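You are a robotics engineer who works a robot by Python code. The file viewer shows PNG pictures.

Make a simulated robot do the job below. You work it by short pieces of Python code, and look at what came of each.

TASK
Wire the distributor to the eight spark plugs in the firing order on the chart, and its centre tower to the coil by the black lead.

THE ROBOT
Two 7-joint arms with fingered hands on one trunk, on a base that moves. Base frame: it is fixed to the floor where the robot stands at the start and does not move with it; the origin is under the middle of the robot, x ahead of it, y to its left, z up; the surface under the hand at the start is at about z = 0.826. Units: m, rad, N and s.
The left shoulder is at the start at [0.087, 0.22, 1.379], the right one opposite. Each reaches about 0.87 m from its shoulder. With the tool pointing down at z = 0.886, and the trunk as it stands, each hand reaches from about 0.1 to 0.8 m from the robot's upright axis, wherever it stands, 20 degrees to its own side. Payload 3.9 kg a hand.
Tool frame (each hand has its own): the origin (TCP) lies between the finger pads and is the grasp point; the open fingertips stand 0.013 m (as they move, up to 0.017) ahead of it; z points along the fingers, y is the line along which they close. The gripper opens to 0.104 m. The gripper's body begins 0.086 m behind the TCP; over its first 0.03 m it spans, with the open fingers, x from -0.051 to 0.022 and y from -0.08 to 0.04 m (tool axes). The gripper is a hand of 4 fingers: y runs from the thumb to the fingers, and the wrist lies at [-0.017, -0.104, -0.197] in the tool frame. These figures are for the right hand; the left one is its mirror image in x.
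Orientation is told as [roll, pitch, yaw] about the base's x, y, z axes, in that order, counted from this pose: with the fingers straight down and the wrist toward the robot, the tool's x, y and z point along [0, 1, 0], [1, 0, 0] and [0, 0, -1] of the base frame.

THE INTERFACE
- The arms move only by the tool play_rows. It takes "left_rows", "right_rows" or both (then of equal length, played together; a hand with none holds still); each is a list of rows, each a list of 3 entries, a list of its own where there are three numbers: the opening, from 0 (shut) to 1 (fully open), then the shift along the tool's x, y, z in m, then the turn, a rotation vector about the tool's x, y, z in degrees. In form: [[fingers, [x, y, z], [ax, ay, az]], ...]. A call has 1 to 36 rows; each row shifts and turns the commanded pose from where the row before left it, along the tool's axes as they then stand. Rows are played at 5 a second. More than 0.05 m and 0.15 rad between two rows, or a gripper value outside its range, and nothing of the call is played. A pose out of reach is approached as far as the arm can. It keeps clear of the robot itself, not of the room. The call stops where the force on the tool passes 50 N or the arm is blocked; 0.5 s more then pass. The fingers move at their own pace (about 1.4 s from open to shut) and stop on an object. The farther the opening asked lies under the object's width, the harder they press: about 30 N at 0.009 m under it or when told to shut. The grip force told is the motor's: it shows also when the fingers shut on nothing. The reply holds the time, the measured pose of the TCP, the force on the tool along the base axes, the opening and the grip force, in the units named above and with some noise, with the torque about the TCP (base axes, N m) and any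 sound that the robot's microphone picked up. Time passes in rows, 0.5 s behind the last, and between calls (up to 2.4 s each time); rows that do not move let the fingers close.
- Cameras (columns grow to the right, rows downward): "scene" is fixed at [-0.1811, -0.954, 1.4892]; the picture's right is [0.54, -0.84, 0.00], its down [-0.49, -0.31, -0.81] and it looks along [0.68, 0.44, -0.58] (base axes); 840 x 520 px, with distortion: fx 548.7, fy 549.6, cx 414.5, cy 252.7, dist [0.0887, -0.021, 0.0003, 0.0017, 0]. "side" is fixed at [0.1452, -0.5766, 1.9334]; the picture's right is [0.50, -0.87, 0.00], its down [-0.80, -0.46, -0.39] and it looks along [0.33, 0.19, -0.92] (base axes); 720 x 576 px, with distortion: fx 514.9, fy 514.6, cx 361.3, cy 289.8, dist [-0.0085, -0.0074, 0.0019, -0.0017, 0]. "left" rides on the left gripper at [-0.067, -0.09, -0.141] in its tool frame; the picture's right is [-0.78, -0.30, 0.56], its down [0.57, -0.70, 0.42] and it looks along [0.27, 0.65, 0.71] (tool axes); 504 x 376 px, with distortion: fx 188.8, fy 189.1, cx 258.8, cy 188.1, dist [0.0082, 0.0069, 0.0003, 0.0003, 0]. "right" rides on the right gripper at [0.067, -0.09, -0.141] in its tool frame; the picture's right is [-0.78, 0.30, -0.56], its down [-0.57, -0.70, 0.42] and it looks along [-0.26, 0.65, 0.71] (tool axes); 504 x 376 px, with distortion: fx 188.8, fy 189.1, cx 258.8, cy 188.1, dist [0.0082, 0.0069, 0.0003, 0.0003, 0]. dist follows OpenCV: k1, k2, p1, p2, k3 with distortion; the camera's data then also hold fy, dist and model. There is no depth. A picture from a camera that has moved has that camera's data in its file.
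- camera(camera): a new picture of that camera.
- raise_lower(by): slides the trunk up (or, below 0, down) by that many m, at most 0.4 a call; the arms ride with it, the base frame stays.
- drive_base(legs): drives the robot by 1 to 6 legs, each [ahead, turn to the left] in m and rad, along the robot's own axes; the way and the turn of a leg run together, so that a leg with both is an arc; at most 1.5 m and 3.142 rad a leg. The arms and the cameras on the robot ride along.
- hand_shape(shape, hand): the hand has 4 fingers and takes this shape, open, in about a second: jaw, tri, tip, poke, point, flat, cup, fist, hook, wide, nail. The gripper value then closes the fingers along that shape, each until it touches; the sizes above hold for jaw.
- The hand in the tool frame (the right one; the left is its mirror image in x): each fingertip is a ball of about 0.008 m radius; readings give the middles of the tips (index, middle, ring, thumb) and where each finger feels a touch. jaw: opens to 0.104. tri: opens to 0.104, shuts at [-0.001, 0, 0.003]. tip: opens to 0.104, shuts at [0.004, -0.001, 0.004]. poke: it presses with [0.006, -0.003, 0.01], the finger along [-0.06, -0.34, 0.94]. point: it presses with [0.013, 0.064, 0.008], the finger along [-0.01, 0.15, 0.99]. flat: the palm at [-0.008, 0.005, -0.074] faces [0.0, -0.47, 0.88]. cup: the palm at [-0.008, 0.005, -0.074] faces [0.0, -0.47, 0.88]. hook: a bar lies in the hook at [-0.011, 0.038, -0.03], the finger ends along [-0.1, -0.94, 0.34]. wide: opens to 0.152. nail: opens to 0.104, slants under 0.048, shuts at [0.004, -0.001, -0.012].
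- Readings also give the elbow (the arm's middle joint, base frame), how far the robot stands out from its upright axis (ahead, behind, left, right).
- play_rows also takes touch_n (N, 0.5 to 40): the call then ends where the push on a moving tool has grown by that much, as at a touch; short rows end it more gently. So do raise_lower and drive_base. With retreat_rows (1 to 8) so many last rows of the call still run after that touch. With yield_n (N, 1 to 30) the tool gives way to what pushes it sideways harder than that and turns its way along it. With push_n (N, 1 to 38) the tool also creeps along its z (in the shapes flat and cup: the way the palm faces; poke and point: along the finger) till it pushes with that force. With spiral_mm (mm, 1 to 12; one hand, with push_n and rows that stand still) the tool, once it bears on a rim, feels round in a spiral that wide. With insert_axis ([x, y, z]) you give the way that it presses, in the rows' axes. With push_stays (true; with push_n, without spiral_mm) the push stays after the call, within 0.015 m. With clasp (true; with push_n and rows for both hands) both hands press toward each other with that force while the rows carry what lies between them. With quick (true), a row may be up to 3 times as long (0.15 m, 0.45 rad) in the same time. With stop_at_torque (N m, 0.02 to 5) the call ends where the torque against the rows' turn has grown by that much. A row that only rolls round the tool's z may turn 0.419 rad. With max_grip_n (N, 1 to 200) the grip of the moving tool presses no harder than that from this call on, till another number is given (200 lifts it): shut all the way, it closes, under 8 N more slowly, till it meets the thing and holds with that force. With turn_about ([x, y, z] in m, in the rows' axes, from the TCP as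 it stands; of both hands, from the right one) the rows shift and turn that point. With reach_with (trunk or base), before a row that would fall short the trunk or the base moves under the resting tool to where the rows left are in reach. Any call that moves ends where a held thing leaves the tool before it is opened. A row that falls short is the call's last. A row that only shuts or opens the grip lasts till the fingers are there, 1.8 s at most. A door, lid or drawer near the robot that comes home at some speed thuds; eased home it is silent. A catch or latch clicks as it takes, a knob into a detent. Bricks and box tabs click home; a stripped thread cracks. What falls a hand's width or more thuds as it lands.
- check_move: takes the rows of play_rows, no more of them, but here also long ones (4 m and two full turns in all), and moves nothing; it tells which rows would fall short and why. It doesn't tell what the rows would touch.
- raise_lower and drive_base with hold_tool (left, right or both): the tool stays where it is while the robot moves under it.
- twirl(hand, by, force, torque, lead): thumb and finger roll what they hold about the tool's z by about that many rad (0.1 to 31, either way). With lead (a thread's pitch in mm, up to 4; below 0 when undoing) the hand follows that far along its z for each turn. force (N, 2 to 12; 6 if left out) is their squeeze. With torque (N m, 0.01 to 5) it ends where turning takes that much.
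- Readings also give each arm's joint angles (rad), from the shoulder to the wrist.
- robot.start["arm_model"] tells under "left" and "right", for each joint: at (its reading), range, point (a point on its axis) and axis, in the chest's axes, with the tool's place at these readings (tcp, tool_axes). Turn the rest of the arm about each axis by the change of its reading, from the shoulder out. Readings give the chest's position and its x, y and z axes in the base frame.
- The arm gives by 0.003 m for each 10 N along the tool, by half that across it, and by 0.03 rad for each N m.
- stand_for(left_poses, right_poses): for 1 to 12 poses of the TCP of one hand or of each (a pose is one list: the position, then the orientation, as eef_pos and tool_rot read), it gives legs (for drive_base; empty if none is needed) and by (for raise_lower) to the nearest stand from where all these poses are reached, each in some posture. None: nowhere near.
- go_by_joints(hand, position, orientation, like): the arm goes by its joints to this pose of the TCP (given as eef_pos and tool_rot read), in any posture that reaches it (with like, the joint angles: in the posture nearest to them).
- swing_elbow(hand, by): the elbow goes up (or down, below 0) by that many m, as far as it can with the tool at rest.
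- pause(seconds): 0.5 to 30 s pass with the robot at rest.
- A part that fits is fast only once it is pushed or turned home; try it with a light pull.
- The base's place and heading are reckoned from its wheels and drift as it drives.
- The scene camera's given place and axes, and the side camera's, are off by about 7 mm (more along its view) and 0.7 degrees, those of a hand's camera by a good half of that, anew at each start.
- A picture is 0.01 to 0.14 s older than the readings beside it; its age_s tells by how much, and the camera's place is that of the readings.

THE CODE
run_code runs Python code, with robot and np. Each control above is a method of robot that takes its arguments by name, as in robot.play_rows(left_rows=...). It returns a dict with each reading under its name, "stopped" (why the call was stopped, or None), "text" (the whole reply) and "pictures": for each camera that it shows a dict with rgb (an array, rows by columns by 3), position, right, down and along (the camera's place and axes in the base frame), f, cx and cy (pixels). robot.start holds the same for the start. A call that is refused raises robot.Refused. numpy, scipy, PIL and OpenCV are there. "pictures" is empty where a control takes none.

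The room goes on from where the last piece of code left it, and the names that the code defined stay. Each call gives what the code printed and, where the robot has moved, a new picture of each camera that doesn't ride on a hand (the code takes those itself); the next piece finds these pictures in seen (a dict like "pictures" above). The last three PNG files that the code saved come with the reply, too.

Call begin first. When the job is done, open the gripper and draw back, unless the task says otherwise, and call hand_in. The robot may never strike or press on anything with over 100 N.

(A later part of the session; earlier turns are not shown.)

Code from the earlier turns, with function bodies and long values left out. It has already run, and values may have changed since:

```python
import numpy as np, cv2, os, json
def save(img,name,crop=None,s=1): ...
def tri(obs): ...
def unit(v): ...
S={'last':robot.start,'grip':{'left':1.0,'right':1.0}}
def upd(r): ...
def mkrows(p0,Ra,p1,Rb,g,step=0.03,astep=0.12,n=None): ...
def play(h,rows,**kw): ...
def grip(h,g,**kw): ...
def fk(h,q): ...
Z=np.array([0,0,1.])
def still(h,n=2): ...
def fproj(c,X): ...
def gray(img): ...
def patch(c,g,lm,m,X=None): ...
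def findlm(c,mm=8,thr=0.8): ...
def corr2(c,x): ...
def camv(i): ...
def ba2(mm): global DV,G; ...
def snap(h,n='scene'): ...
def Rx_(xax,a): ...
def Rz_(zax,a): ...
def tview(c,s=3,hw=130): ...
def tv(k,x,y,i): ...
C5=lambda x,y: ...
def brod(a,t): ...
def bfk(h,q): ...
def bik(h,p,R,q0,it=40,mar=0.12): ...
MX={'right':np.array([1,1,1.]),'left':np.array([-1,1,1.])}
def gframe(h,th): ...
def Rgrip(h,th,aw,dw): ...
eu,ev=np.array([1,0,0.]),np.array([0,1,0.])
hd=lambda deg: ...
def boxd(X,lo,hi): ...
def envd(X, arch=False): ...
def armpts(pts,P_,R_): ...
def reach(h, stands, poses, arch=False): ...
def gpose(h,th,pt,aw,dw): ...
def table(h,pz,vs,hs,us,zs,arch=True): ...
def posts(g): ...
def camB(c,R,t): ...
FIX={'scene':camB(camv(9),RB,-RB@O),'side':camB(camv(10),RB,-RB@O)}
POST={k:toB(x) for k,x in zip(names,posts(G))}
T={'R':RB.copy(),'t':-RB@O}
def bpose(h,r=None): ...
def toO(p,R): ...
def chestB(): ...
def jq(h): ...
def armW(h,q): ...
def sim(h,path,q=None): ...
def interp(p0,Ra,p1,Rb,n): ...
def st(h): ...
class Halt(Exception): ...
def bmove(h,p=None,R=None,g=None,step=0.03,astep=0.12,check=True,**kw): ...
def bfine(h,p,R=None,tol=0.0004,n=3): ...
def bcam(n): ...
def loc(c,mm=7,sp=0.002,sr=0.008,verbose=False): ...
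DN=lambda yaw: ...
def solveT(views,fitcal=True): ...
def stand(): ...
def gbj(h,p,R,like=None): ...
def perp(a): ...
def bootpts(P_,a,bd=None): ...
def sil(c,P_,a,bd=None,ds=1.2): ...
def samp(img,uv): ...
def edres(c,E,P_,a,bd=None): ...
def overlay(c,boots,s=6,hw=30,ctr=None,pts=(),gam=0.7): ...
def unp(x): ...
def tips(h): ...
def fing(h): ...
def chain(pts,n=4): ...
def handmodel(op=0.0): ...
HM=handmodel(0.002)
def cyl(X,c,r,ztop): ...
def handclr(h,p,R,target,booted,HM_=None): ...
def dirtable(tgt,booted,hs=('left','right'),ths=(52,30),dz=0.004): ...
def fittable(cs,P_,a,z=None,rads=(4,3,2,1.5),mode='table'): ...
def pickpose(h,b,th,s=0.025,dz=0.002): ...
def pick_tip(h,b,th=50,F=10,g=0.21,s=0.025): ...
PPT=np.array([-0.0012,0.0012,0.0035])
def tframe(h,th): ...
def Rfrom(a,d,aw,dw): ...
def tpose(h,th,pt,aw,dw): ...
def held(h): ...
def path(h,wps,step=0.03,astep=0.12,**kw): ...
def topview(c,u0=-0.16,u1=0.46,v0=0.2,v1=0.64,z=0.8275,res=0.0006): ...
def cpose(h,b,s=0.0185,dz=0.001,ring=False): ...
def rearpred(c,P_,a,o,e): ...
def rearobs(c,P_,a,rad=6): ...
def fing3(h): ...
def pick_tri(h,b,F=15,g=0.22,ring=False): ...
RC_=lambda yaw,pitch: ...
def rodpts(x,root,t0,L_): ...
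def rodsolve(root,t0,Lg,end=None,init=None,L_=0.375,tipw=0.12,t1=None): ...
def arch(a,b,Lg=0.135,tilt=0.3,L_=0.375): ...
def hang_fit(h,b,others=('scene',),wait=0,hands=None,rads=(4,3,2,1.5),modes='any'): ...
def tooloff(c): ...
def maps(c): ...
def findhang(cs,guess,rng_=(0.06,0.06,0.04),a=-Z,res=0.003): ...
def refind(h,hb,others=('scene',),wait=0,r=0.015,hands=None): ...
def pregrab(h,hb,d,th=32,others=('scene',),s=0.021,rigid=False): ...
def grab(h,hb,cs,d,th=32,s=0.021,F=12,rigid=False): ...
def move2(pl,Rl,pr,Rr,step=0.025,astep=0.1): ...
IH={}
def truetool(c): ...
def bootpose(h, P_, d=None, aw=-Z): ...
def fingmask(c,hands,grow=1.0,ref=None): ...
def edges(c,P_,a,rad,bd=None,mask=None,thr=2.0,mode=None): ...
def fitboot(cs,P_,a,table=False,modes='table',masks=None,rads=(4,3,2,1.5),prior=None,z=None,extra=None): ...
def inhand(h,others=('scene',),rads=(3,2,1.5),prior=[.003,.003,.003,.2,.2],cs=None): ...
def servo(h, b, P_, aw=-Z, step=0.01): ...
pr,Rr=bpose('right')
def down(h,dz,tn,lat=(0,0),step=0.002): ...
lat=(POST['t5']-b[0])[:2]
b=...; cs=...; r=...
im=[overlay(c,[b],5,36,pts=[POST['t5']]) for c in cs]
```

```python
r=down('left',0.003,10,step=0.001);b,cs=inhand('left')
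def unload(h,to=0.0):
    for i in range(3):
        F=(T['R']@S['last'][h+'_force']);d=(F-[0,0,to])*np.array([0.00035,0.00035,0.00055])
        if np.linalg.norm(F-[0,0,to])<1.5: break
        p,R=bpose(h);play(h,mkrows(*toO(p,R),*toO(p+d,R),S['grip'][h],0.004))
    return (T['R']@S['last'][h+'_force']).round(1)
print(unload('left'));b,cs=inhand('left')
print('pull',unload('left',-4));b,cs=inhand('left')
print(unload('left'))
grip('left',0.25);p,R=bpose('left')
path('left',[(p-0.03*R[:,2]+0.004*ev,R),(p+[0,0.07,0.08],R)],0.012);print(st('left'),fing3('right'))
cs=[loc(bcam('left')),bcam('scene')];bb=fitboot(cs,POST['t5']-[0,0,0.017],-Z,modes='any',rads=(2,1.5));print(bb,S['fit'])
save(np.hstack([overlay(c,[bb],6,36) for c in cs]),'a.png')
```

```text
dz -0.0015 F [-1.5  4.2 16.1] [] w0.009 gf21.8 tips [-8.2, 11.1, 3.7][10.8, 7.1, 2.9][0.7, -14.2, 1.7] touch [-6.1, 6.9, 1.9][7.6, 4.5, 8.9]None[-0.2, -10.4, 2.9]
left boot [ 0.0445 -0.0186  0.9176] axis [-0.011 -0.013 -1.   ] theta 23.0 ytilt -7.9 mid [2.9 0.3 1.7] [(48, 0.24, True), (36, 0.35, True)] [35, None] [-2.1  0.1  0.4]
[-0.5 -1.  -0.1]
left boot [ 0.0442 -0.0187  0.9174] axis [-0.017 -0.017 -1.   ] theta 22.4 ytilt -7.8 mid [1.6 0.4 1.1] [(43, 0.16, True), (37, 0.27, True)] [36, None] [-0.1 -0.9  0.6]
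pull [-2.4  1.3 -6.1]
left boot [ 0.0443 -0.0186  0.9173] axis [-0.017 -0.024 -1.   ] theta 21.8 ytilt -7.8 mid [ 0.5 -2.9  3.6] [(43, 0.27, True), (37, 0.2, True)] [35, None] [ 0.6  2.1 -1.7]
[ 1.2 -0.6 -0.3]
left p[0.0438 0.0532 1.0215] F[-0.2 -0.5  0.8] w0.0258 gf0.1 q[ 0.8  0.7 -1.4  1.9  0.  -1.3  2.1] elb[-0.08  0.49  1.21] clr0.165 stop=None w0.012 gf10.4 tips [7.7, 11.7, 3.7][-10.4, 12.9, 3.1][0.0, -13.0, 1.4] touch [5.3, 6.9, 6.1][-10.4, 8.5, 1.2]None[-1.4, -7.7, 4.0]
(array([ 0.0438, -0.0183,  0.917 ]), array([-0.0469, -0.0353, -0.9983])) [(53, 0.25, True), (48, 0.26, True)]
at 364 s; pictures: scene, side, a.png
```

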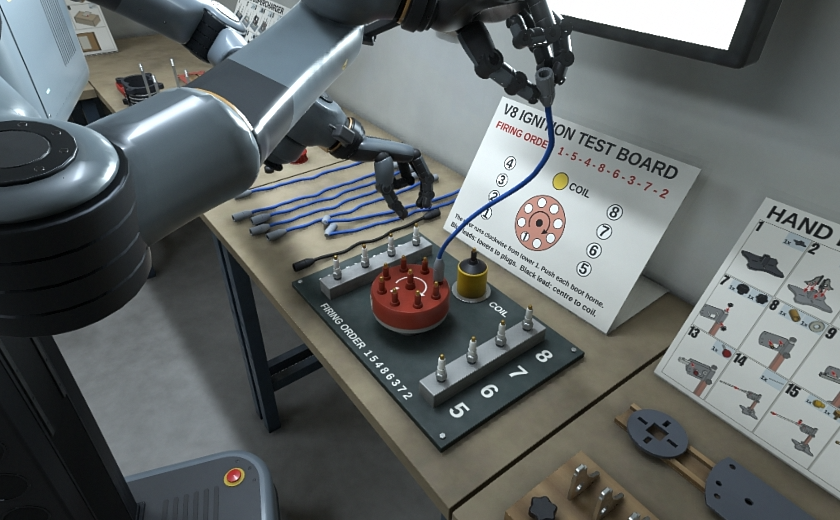

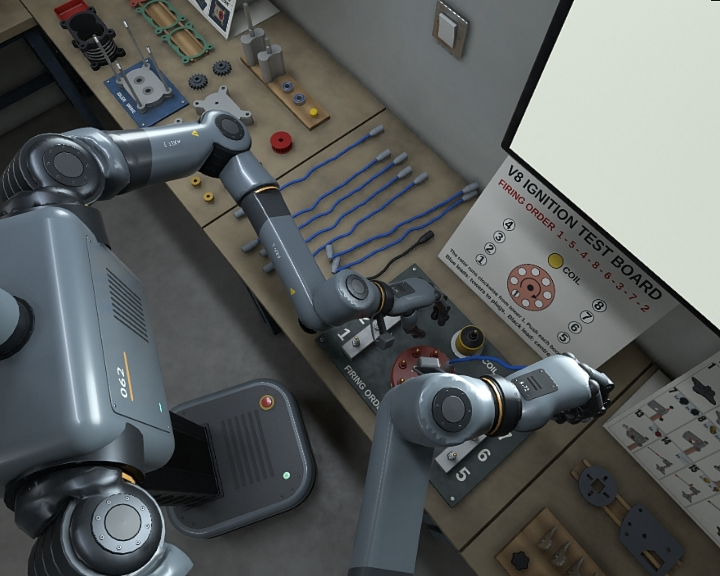

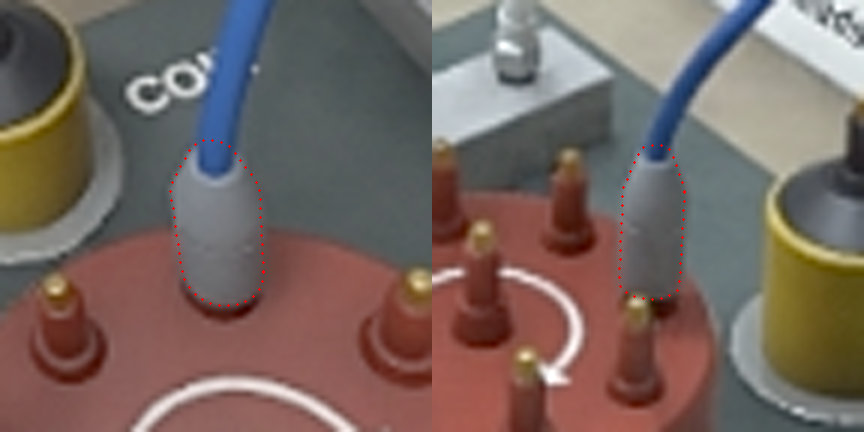

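```python
SEATED=['t5']
pr,Rr=bpose('right');print(Rr[:,0],Rr[:,2])
R1=tpose('right',0,[0,0,0],-Z,hd(80))[1];R2=tpose('right',45,[0,0,0],-Z,hd(80))[1]
path('right',[([0.015,-0.27,1.18],R1),([0.0,-0.28,1.06],R2)],0.02,0.1);print(st('right'),fing3('right'))
cs=[loc(bcam('left')),bcam('scene'),bcam('side'),loc(bcam('right'))]
def carve(cs,lo,hi,res=0.004,th=0.4,need=None):
    g=np.stack(np.meshgrid(*[np.arange(a,b,res) for a,b in zip(lo,hi)],indexing='ij'),-1).reshape(-1,3);n=np.zeros(len(g))
    for c in cs:
        bl=cv2.dilate(maps(c)[0],np.ones((2,2)));H,Wd=bl.shape;uv=np.round(fproj(c,g)).astype(int);ok=(uv[:,0]>=0)&(uv[:,0]<Wd)&(uv[:,1]>=0)&(uv[:,1]<H)&((g-c['position'])@c['along']>0.02)
        n+=ok&(bl[np.clip(uv[:,1],0,H-1),np.clip(uv[:,0],0,Wd-1)]>th)
    return g[n>=(need or len(cs))]
X=carve(cs,[-0.08,-0.3,0.93],[0.18,0.03,1.2],need=3)
for v in np.arange(-0.28,0.01,0.02):
    m=abs(X[:,1]-v)<0.005
    if m.any(): print(round(v,2),m.sum(),np.median(X[m],0).round(3),X[m].std(0).round(3))
save(np.hstack([cs[0]['rgb'],cs[3]['rgb']]),'a.png',s=1.3)
```

```text
[ 0.2949  0.8112 -0.505 ] [ 0.3235 -0.582  -0.7461]
right p[ 0.0014 -0.2798  1.059 ] F[-0.9 -0.8 -0.2] w0.0115 gf10.6 q[ 0.5  1.  -0.3  1.2  1.9 -1.1 -0.2] elb[-0.42 -0.23  1.25] clr0.260 stop=None w0.0115 gf10.6 tips [7.7, 11.0, 2.5][-11.0, 12.8, 3.6][1.2, -14.4, 1.6] touch [5.1, 6.4, 5.4][-10.4, 7.2, 2.2]None[-2.5, -8.1, 3.7]
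-0.18 4 [ 0.01  -0.176  1.122] [0.002 0.    0.006]
-0.16 52 [ 0.024 -0.16   1.114] [0.006 0.003 0.012]
-0.14 73 [ 0.04  -0.14   1.102] [0.007 0.003 0.014]
-0.12 94 [ 0.052 -0.12   1.102] [0.009 0.003 0.017]
-0.1 62 [ 0.056 -0.1    1.106] [0.007 0.003 0.01 ]
-0.08 84 [ 0.068 -0.08   1.094] [0.016 0.003 0.016]
-0.06 33 [ 0.052 -0.06   1.102] [0.024 0.003 0.02 ]
-0.04 26 [ 0.056 -0.04   1.086] [0.003 0.003 0.006]
-0.02 172 [ 0.052 -0.02   1.022] [0.006 0.003 0.033]
at 368 s; pictures: scene, side, a.png
```

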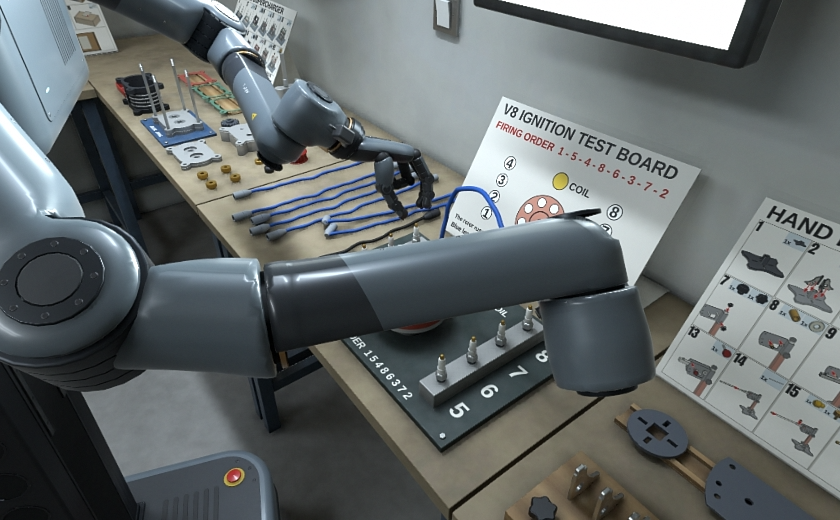

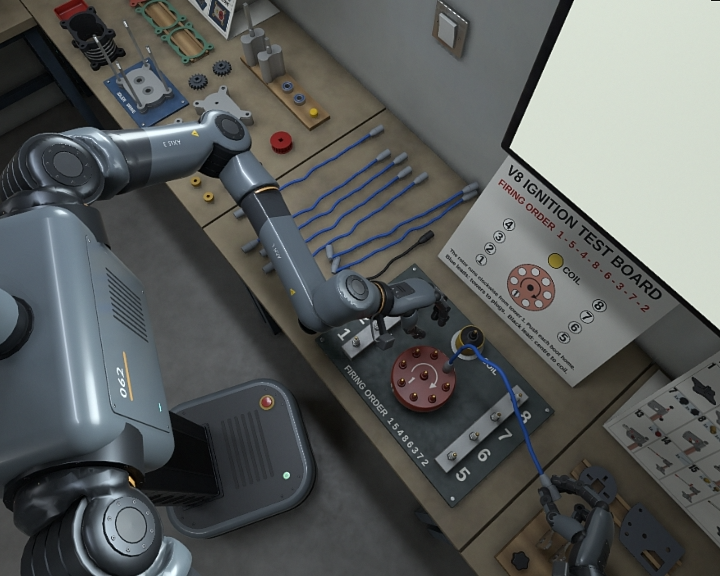

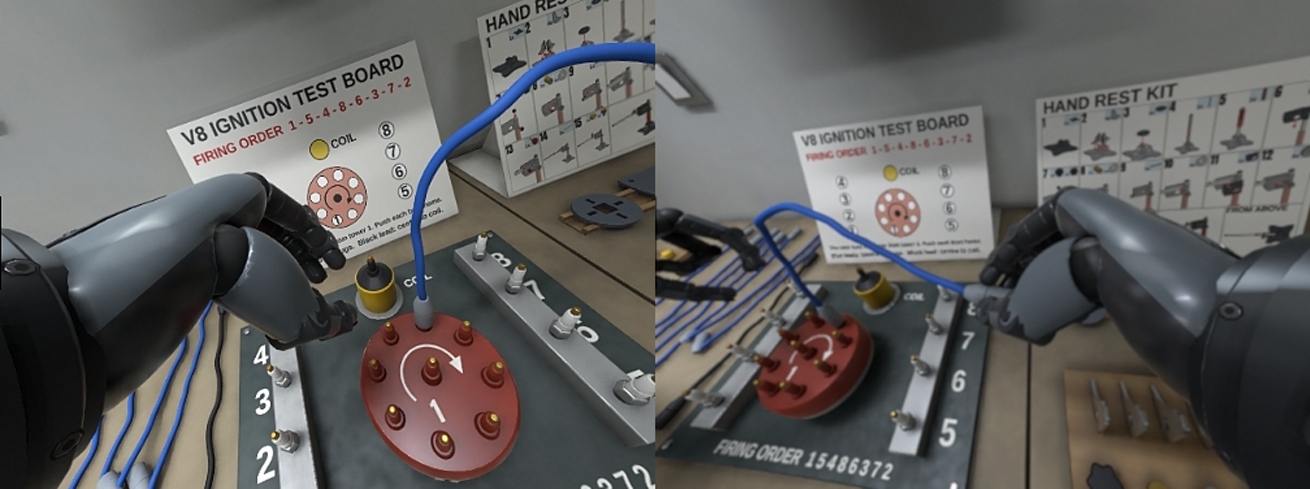

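```python
grip('left',0.45)
p,R=tpose('left',3,[0.051,-0.12,1.087],-Z,hd(-110));print(reach('left',[stand()],[(p,R)])[0])
p0,_=bpose('left')
path('left',[(p0+[0,0.02,0.14],R),(p+[0,0,0.08],R),(p,R)],0.025);print(st('left'))
c1=bcam('left');c2=bcam('right')
save(np.hstack([c1['rgb'][100:340,130:400],c2['rgb'][60:300,60:330]]),'a.png',s=2)
```

```text
[[0.548]]
left p[ 0.0495 -0.1197  1.0929] F[ 0.3 -0.2  0.3] w0.0457 gf0.0 q[ 1.3  0.1 -1.4  1.2  0.7 -1.3  1.5] elb[-0.07  0.29  1.31] clr0.200 stop=None
at 373 s; pictures: scene, side, a.png
```

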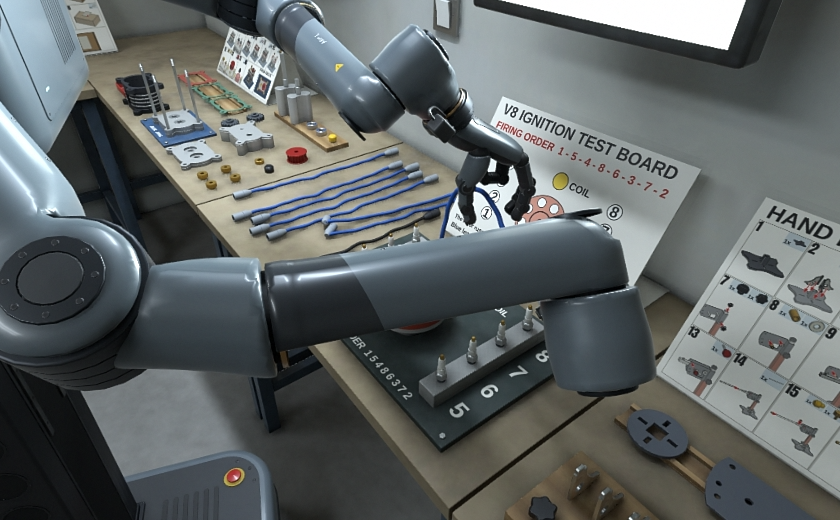

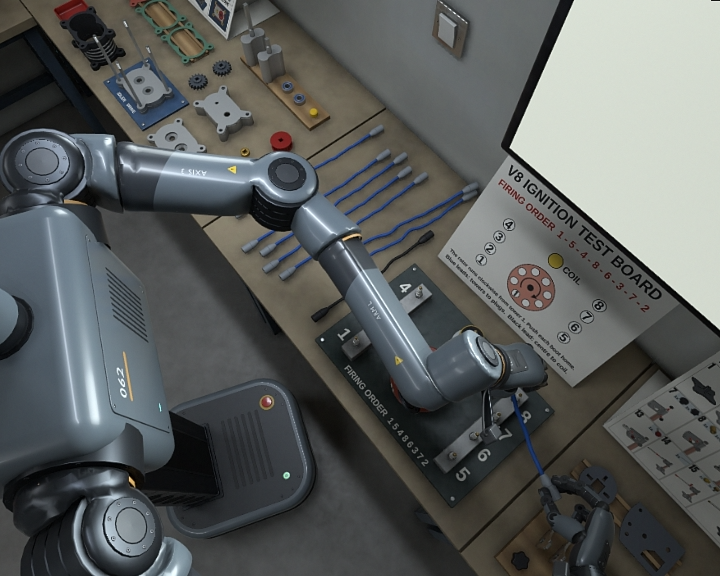

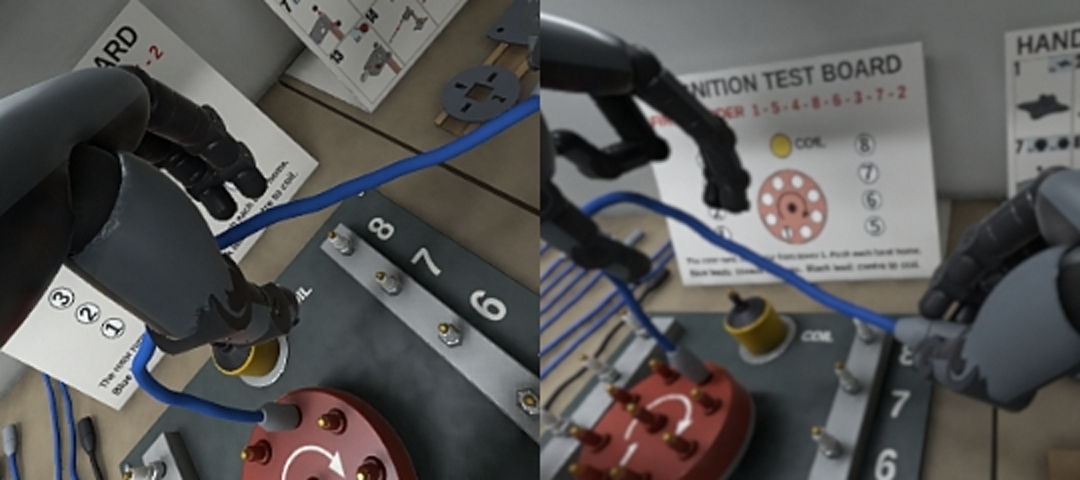

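```python
cs=[loc(c1),loc(c2),dict(FIX['scene'],rgb=seen['scene']['rgb'])]
X=carve(cs,[0.0,-0.17,1.04],[0.1,-0.08,1.14],res=0.002,need=3);p,R=truetool(cs[0]);Xt=(X-p)@R
for x in np.arange(-0.03,0.031,0.01):
    m=abs(Xt[:,0]-x)<0.004
    if m.any(): print(round(x,2),m.sum(),np.median(Xt[m],0).round(3),Xt[m].std(0).round(3))
m=abs(Xt[:,0])<0.015;cz=np.median(Xt[m,2]);cy=np.median(Xt[m,1])
p,R=bpose('left');bmove('left',p+R@[0,cy,np.clip(cz+0.014,0,0.02)],R,step=0.01)
grip('left',0.0,max_grip_n=4);still('left',2);print(fing3('left'))
c1=bcam('left');c2=bcam('right')
save(np.hstack([c1['rgb'][100:340,130:400],c2['rgb'][60:300,60:330]]),'a.png',s=2)
```

```text
-0.03 205 [-0.03  -0.004 -0.006] [0.002 0.008 0.015]
-0.02 279 [-0.02  -0.003 -0.009] [0.002 0.008 0.015]
-0.01 290 [-0.01  -0.002 -0.01 ] [0.002 0.009 0.015]
0.0 262 [-0.     0.002 -0.007] [0.002 0.007 0.013]
0.01 175 [0.01  0.008 0.004] [0.002 0.005 0.01 ]
0.02 82 [0.019 0.014 0.013] [0.002 0.003 0.006]
0.03 16 [0.028 0.021 0.024] [0.002 0.002 0.004]
w0.0 gf3.8 tips [-7.0, 2.0, 3.6][10.9, 0.6, 3.8][1.5, -7.5, 4.2] touch NoneNoneNoneNone
at 376 s; pictures: scene, side, a.png
```

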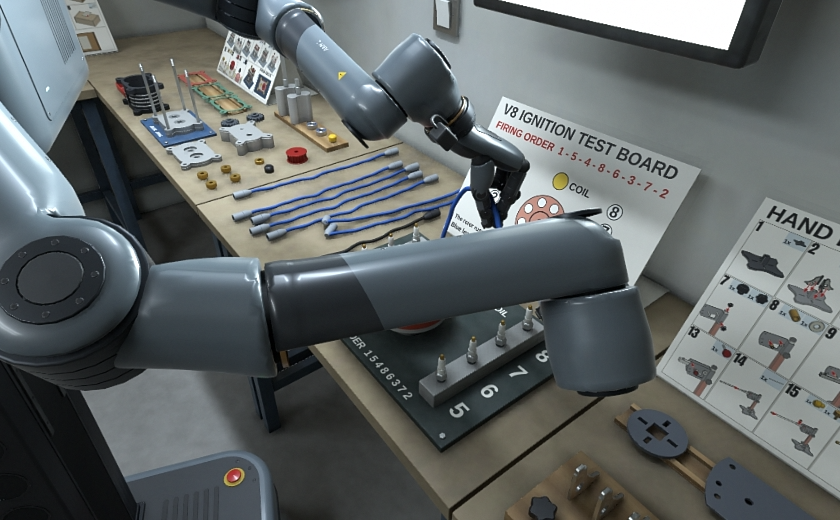

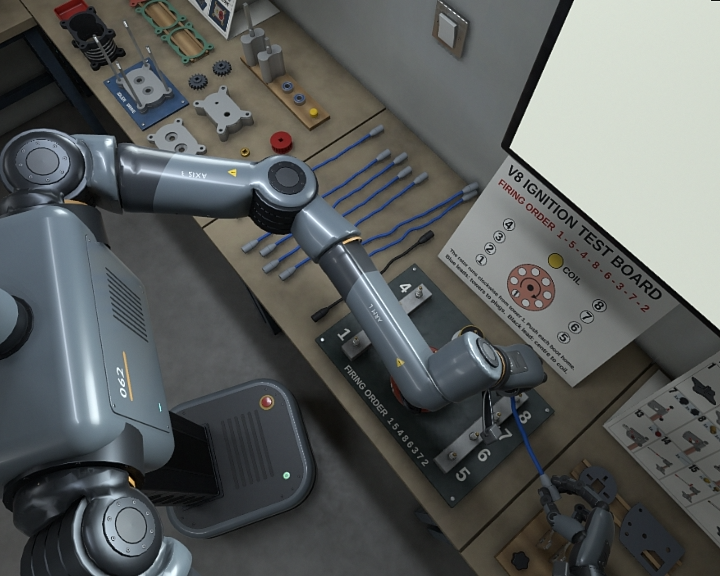

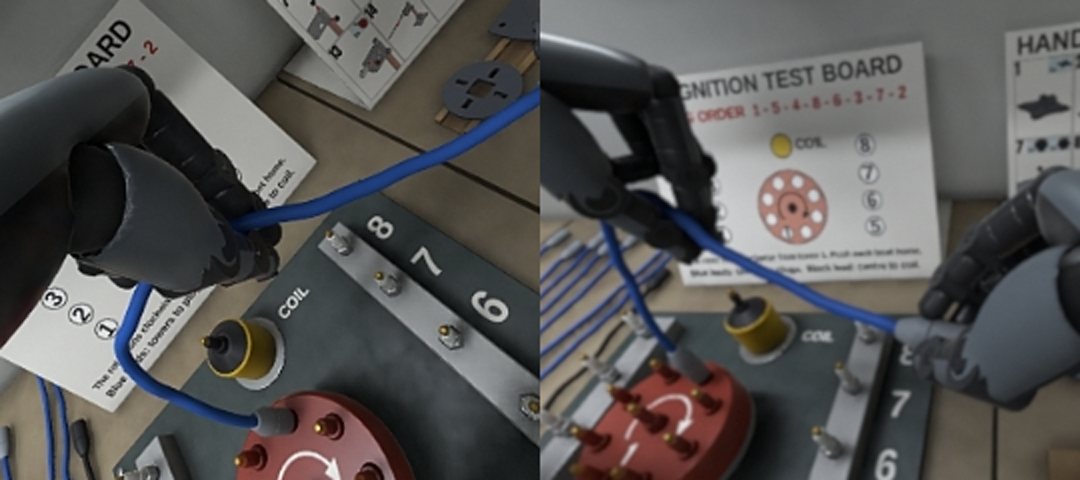

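```python
pr,Rr=bpose('right');bmove('right',[0.01,-0.245,1.0],tpose('right',55,[0,0,0],-Z,hd(75))[1],step=0.015);print(st('right'))
grip('right',0.42);pr,Rr=bpose('right')
bmove('right',pr-0.04*Rr[:,2]+[0,-0.02,0],Rr,step=0.015)
dR_=hd(75);bmove('right',[0.0,-0.29,1.0],tpose('right',28,[0,0,0],-Z,dR_)[1]);r=upd(robot.swing_elbow(hand='right',by=-0.2));print(st('right'))
upd(robot.pause(seconds=1))
cs=[loc(bcam('right')),loc(bcam('left')),bcam('side'),bcam('scene')]
hb,s_=findhang(cs,np.array([0.01,-0.21,0.95]),(0.06,0.06,0.07));print(hb,s_)
save(np.hstack([cs[1]['rgb'],cs[0]['rgb']]),'a.png',s=1.3)
save(np.hstack([overlay(c,[hb],4,30) for c in cs]),'b.png')
```

```text
right p[ 0.009  -0.2457  1.0002] F[-0.6 -0.6  0.1] w0.0117 gf10.8 q[ 0.4  0.8 -0.3  1.1  2.  -1.  -0.2] elb[-0.42 -0.2   1.21] clr0.179 stop=None
right p[-0.0018 -0.2866  1.0002] F[-0.  -0.5 -0.3] w0.0415 gf0.1 q[ 0.4  0.4  0.3  1.3  0.9 -1.3 -0.2] elb[-0.38 -0.12  1.14] clr0.219 stop=None
(array([-0.011, -0.222,  0.97 ]), array([-0., -0., -1.])) 1.9792536348104477
at 385 s; pictures: scene, side, a.png, b.png
```

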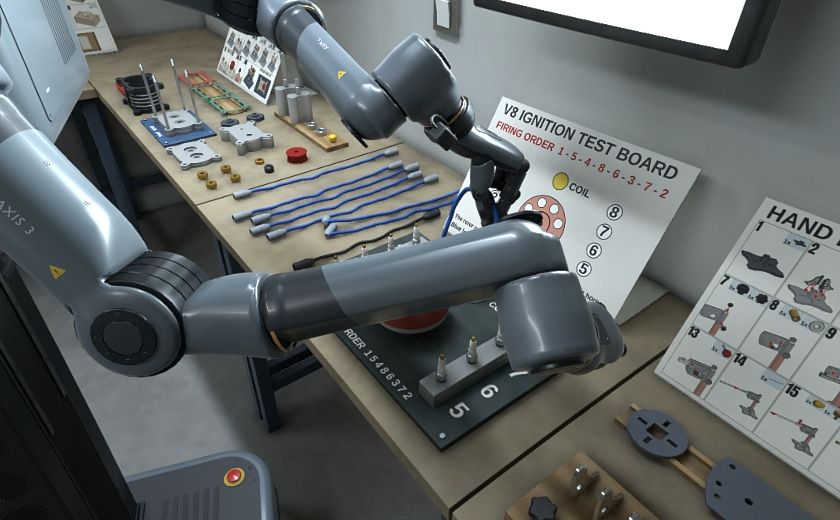

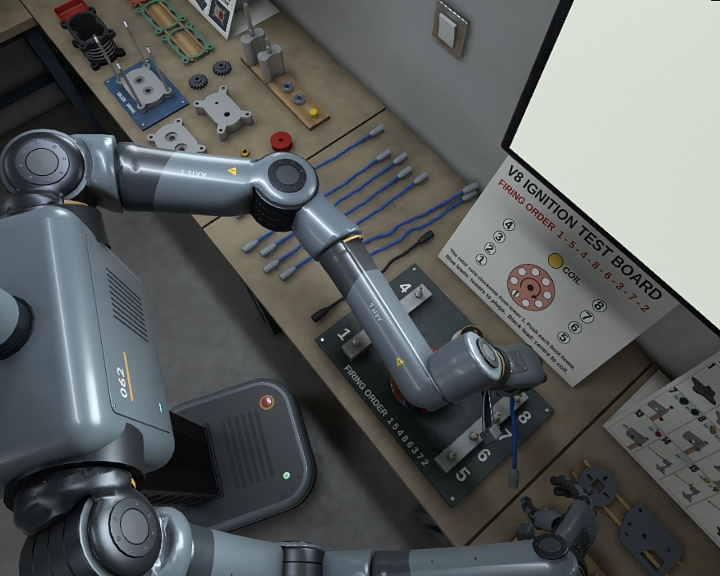

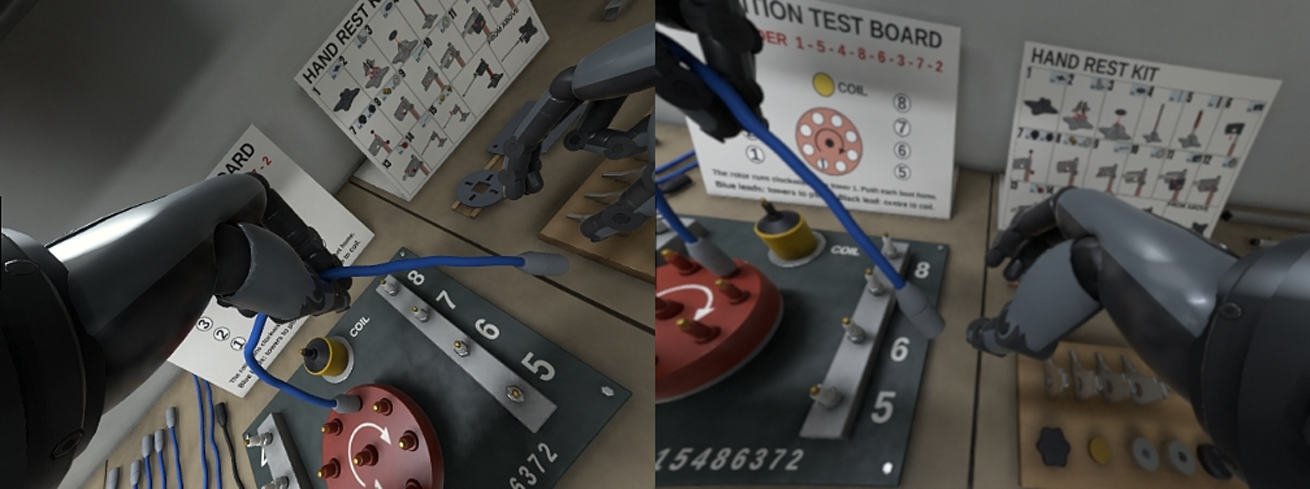

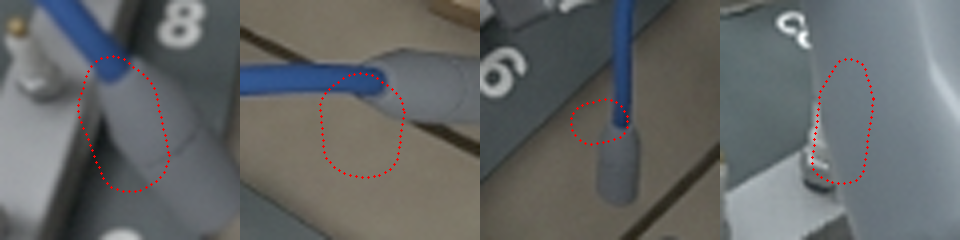

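```python
Xr,e=tri([(cs[0],(192,222)),(cs[1],(404,202)),(cs[2],(514,470))]);Xo,e2=tri([(cs[0],(215,255)),(cs[1],(435,205)),(cs[2],(512.5,485))]);print(Xr,e,Xo,e2)
a=unit(Xo-Xr);hb=fitboot(cs[:3],Xr+0.042*a,a,modes='any',rads=(3,2,1.5));print(hb,S['fit'])
save(np.hstack([overlay(c,[hb],4,30) for c in cs[:3]]),'b.png')
for dd in(50,75,100):
  for th in(20,30):
    p,R=tpose('right',th,hb[0]-0.021*hb[1],hb[1],hd(dd));X=p+(HM[:,:3])@R.T;pl,Rl=bpose('left');XL=pl+(HM[:,:3]*MX['left'])@Rl.T
    print(dd,th,R[:,2].round(2),reach('right',[stand()],[(p,R)])[0],'hand-hand',(np.linalg.norm(X[:,None]-XL[None],axis=2)-HM[:,3][:,None]-HM[:,3][None]).min().round(3))
```

```text
[-0.0139 -0.227   1.0129] [0.001, 0.0015, 0.001] [-0.0287 -0.2476  0.9856] [0.0007, 0.0022, 0.0022]
(array([-0.0255, -0.2477,  0.9822]), array([-0.3298, -0.573 , -0.7503])) [(93, 0.36, True), (80, 0.42, True), (44, 0.27, True)]
50 20 [-0.12 -0.36 -0.93] [[0.6434]] hand-hand 0.008
50 30 [-0.   -0.24 -0.97] [[0.7401]] hand-hand 0.004
75 20 [-0.29 -0.27 -0.92] [[0.7605]] hand-hand -0.033
75 30 [-0.25 -0.11 -0.96] [[0.7674]] hand-hand -0.006
100 20 [-0.45 -0.26 -0.86] [[0.942]] hand-hand 0.017
100 30 [-0.48 -0.09 -0.87] [[0.91]] hand-hand 0.028
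at 385 s; pictures: b.png
```

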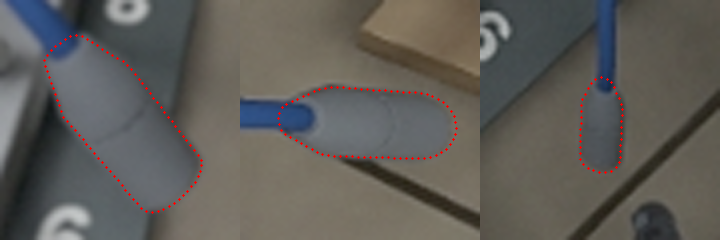

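```python
dG=hd(102);dG=unit(dG-(dG@hb[1])*hb[1])
hb,cs=pregrab('right',hb,dG,th=30,others=('left',),rigid=True);im=[overlay(c,[hb],4,36) for c in cs];print(st('right'))
c1=grab('right',hb,cs,dG,th=30,rigid=True);im.append(overlay(loc(c1),[hb],4,36))
a_,d_=tframe('right',28);IH['right']=(PPT+0.021*a_,a_)
b,cs=inhand('right',('left',));im+=[overlay(c,[b],4,36) for c in cs]
save(np.hstack(im),'a.png')
```

```text
hang (array([-0.0242, -0.247 ,  0.9808]), array([-0.3176, -0.54  , -0.7794])) 3.71 [(62, 0.37, True), (76, 0.36, True)] moved 0.0004 1 nlm 23
right p[-0.0016 -0.2679  1.0181] F[ 0.6  0.4 -0.3] w0.0415 gf0.1 q[ 0.7  0.5 -0.2  1.1  0.6 -1.6 -0.4] elb[-0.31 -0.14  1.21] clr0.173 stop=None
w0.0073 gf12.4 tips [7.8, 9.0, 4.0][-10.8, 9.5, 3.9][0.1, -16.8, 3.3] touch [5.0, 5.3, 2.9][-7.6, 4.6, 4.8]None[0.3, -11.5, 2.6]
right boot [-0.0264 -0.2465  0.9829] axis [-0.38  -0.493 -0.783] theta 26.0 ytilt -2.6 mid [-0.7 -2.  -0.3] [(30, 0.2, True), (39, 0.38, True)] [24, 18] [ 0.3 -0.3  0.6]
at 393 s; pictures: scene, side, a.png
```

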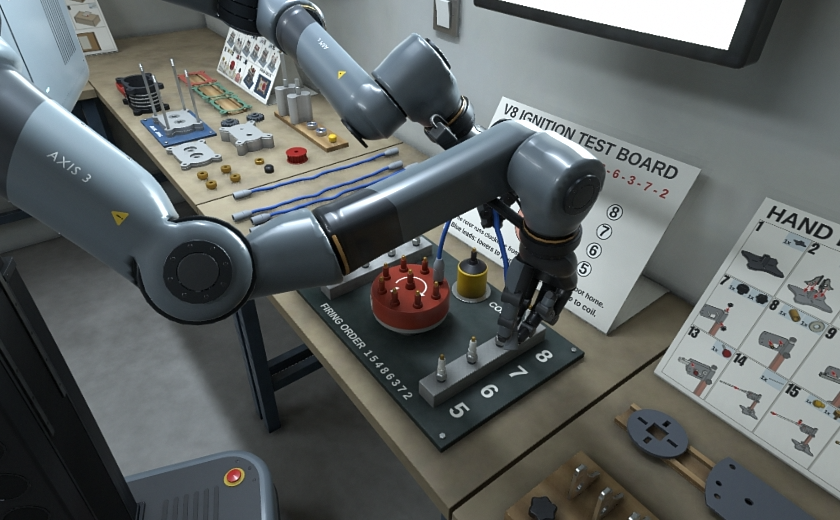

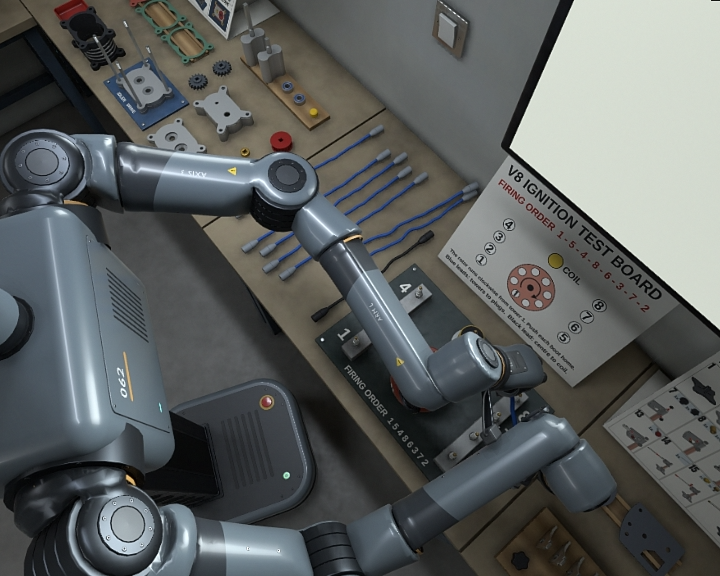

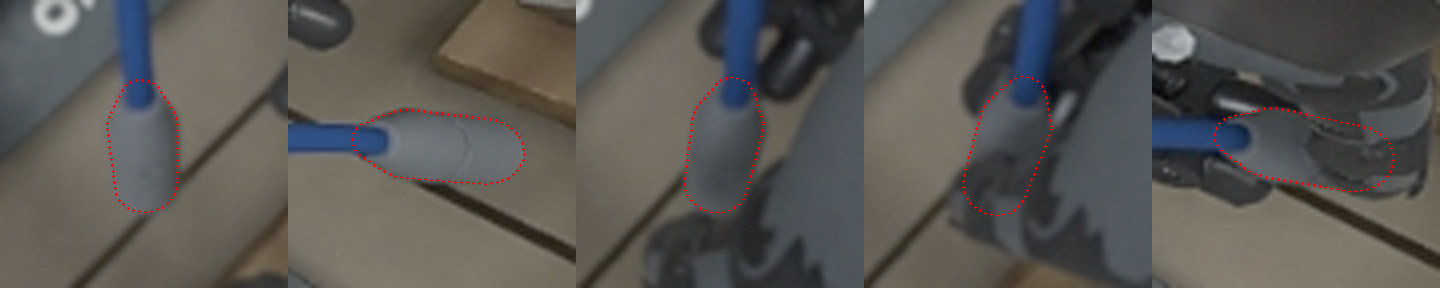

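```python
def bodysph(h,hand=True):
    c,Rc=chestB();P_,R_,pts,_=fk(h,jq(h));pts=pts@Rc.T+c
    sp=chain([(pts[1],.07),(pts[3],.065)],8)+chain([(pts[3],.06),(pts[5],.045)],10)+[[*pts[6],.052]]
    sp=np.array(sp)
    if hand: p,R=bpose(h);sp=np.vstack([sp,np.c_[p+(HM[:,:3]*MX[h])@R.T,HM[:,3]]])
    return sp
def visible(c,X,h=None):
    uv=fproj(c,X);H,Wd=c['rgb'].shape[:2] if 'rgb' in c else (520,840)
    if (X-c['position'])@c['along']<0.03 or not(12<uv[0]<Wd-12 and 12<uv[1]<H-12): return False
    if c.get('name')==h: return True
    d=X-c['position'];L_=np.linalg.norm(d);d/=L_
    for k in('left','right'):
        sp=bodysph(k);w=sp[:,:3]-c['position'];t=w@d;m=(t>0.07)&(np.linalg.norm(sp[:,:3]-X,axis=1)>0.045)&(t<L_)
        if m.any() and (np.linalg.norm(w-np.outer(t,d),axis=1)-sp[:,3])[m].min()<0.002: return False
    return True
OTH={'left':'right','right':'left'}
def allcams(h,X):
    cs=[loc(bcam(h))]
    for n in('scene',OTH[h],'side'):
        c=bcam(n)
        if visible(c,X,h):
            if n in('left','right'):
                c=loc(c)
                if c['nlm']<5 or np.linalg.norm(c['position']-X)>0.5: continue
            cs.append(c)
    return cs
def meas(h,**kw):
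    p,R=bpose(h);cs=allcams(h,p+R@(IH[h][0]-0.012*IH[h][1]));print([c['name'] for c in cs],end=' ');return inhand(h,cs=cs,**kw)
grip('left',0.45);p,R=bpose('left')
path('left',[(p+[0,0.01,0.08],R),([0.03,0.10,1.17],tpose('left',25,[0,0,0],-Z,hd(-90))[1])],0.025)
p,R=bootpose('right',POST['p6']+[0,-0.02,0.06],hd(88));path('right',[(p,R)],0.02)
p,R=bootpose('right',POST['p6']+[0,0,0.025],hd(88));path('right',[(p,R)],0.02);print(st('right'),fing3('right'))
bmove('left',[0.04,0.07,1.04],tpose('left',45,[0,0,0],-Z,hd(-90))[1])
b,cs=meas('right')
save(np.hstack([overlay(c,[b],5,30,pts=[POST['p6']]) for c in cs]),'a.png')
```

```text
right p[ 0.0069 -0.1485  0.9501] F[-0.9 -0.3  0.6] w0.0071 gf11.8 q[ 0.2  0.2  0.1  1.5  0.8 -1.3 -0.2] elb[-0.41 -0.06  1.11] clr0.107 stop=None w0.0071 gf11.8 tips [7.8, 9.0, 4.0][-10.8, 9.5, 3.9][-0.1, -16.6, 3.0] touch [5.2, 5.4, 3.1][-8.9, 5.4, 5.0]None[-0.3, -10.9, 3.0]
['right', 'left', 'side'] right boot [ 0.0046 -0.1495  0.9281] axis [-0.016  0.03  -0.999] theta 24.3 ytilt -3.3 mid [-2.  -2.4 -0.3] [(26, 0.21, True), (37, 0.2, True), (22, 0.26, False)] [40, 45, None] [ 1.4 -0.4  0.2]
at 402 s; pictures: scene, side, a.png
```

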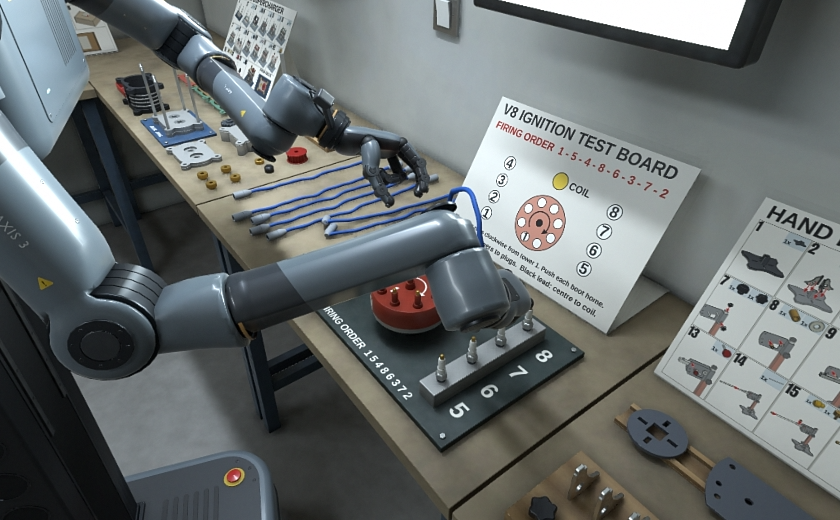

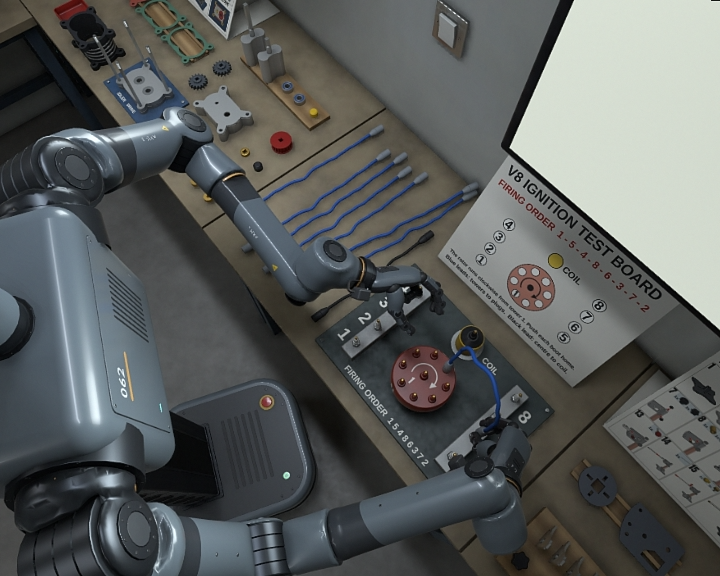

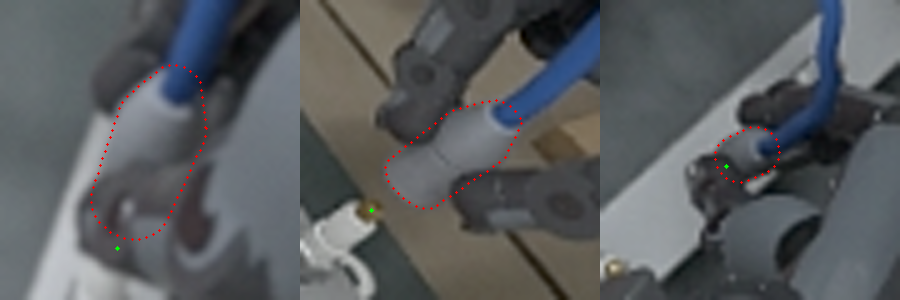

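```python
def FB(h): return T['R']@S['last'][h+'_force']
def rel(h,d,step=0.002,**kw):
    p,R=bpose(h);r=upd(robot.play_rows(**{h+'_rows':mkrows(*toO(p,R),*toO(p+np.array(d,float),R),S['grip'][h],step)},**kw))
    hh=[l for l in r['text'].split('\n') if l.startswith('heard')];return r,hh
def align(h,k):
    q=POST[k]
    for i in range(5):
        b,cs=meas(h);e=(b[0]-q)[:2];tl=np.degrees(np.arccos(-b[1][2]));hz=b[0][2]-q[2]
        if np.linalg.norm(e)<0.0011 and tl<2.5 and hz<0.013: break
        servo(h,b,q+[0,0,0.009])
    else: print('align not converged')
    S['im']=[overlay(c,[b],4,30,pts=[q]) for c in cs];return b
def enter(h,k,b):
    q=POST[k];p0,_=bpose(h);e=(q-b[0])[:2]
    rel(h,[e[0],e[1],-0.0005]);r,hh=rel(h,[0,0,-(b[0][2]-q[2]+0.0125)],touch_n=4)
    z=b[0][2]+bpose(h)[0][2]-p0[2]-q[2];print('entered to %.4f'%z,FB(h).round(1),hh);return z
def push(h,k,z,Fg=22,Fmax=24):
    p0,_=bpose(h);grip(h,0.0,max_grip_n=Fg);snap=False
    for i in range(9):
        F=FB(h)[2]
        if F>Fmax-3: break
        r,hh=rel(h,[0,0,-(0.009 if i==0 else 0.004)],0.001,touch_n=float(max(3,Fmax-F)));zz=z+bpose(h)[0][2]-p0[2];print(' push z %.4f'%zz,FB(h).round(1),hh)
        if any('snap' in x or 'click' in x for x in hh): snap=True;break
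        if zz<-0.027: break
    if snap and FB(h)[2]<10: rel(h,[0,0,-0.004],0.001,touch_n=8)
    print(' unload',unload(h));b,cs=meas(h)
    if snap:
        print(' pull',unload(h,-3.5),end='');b,cs=meas(h);print(' unload',unload(h))
    print('snap',snap,'depth %.4f'%(b[0][2]-POST[k][2]));S['im']+=[overlay(c,[b],4,30,pts=[POST[k]]) for c in cs]
    return snap and b[0][2]-POST[k][2]<-0.0155
def seat(h,k):
    b=align(h,k);z=enter(h,k,b)
    if z>-0.005: raise Halt('did not enter')
    ok=push(h,k,z);save(np.hstack(S['im']),'a.png')
    if not ok: raise Halt('not seated')
    SEATED.append(k)
def letgo(h,g=0.25,back=0.035):
    grip(h,g);p,R=bpose(h);d=unit(R[:,2]*[1,1,0]);bmove(h,p-back*R[:,2]-0.004*d,R,step=0.01,check=False)
seat('right','p6')
letgo('right');p,R=bpose('right');bmove('right',p+[-0.04,-0.08,0.03],R)
```

```text
['right', 'left', 'side'] right boot [ 0.0046 -0.1495  0.9281] axis [-0.018  0.031 -0.999] theta 24.3 ytilt -3.4 mid [-2.  -2.4 -0.3] [(27, 0.17, True), (36, 0.21, True), (22, 0.24, False)] [40, 45, None] [ 1.4 -0.4  0.2]
['right', 'left', 'side'] right boot [ 0.0057 -0.1483  0.9148] axis [ 0.015  0.018 -1.   ] theta 23.3 ytilt -2.7 mid [-0.6 -0.9 -0.3] [(35, 0.14, True), (34, 0.23, True), (21, 0.11, False)] [39, 44, None] [-1.7 -1.   2.1]
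['right', 'left', 'side'] right boot [ 0.0054 -0.1509  0.9149] axis [ 0.005 -0.005 -1.   ] theta 23.4 ytilt -2.6 mid [-1.8 -0.9  0.9] [(30, 0.11, True), (33, 0.28, True), (21, 0.23, False)] [36, 44, None] [-1.4 -1.4  2.3]
entered to -0.0091 [-0.7 -1.3  0.1] []
 push z -0.0155 [-0.6  0.4  7.9] []
 push z -0.0147 [-2.9 -1.2 11.2] []
 push z -0.0165 [-2.2  0.2 16.1] []
 push z -0.0208 [-3.  -0.7 14.7] ['heard: snap']
 unload [ 0.4 -0.3  0.9]
['right', 'left', 'side'] right boot [ 0.0043 -0.1492  0.8868] axis [-0.049  0.043 -0.998] theta 20.9 ytilt -5.8 mid [-0.4 -1.3 -0.5] [(30, 0.19, True), (26, 0.34, True), (22, 0.26, True)] [32, 44, None] [-1.5 -0.3 -0.9]
 pull [-0.6  0.5 -4.1]['right', 'left', 'side'] right boot [ 0.0041 -0.1492  0.8869] axis [-0.055  0.055 -0.997] theta 20.2 ytilt -6.1 mid [-1.1 -2.7  0.7] [(37, 0.19, True), (27, 0.33, True), (22, 0.26, True)] [33, 44, None] [-0.5  0.6 -1.4]
 unload [ 3.8 -1.4 -0.6]
snap True depth -0.0187
at 423 s; pictures: scene, side, a.png
```

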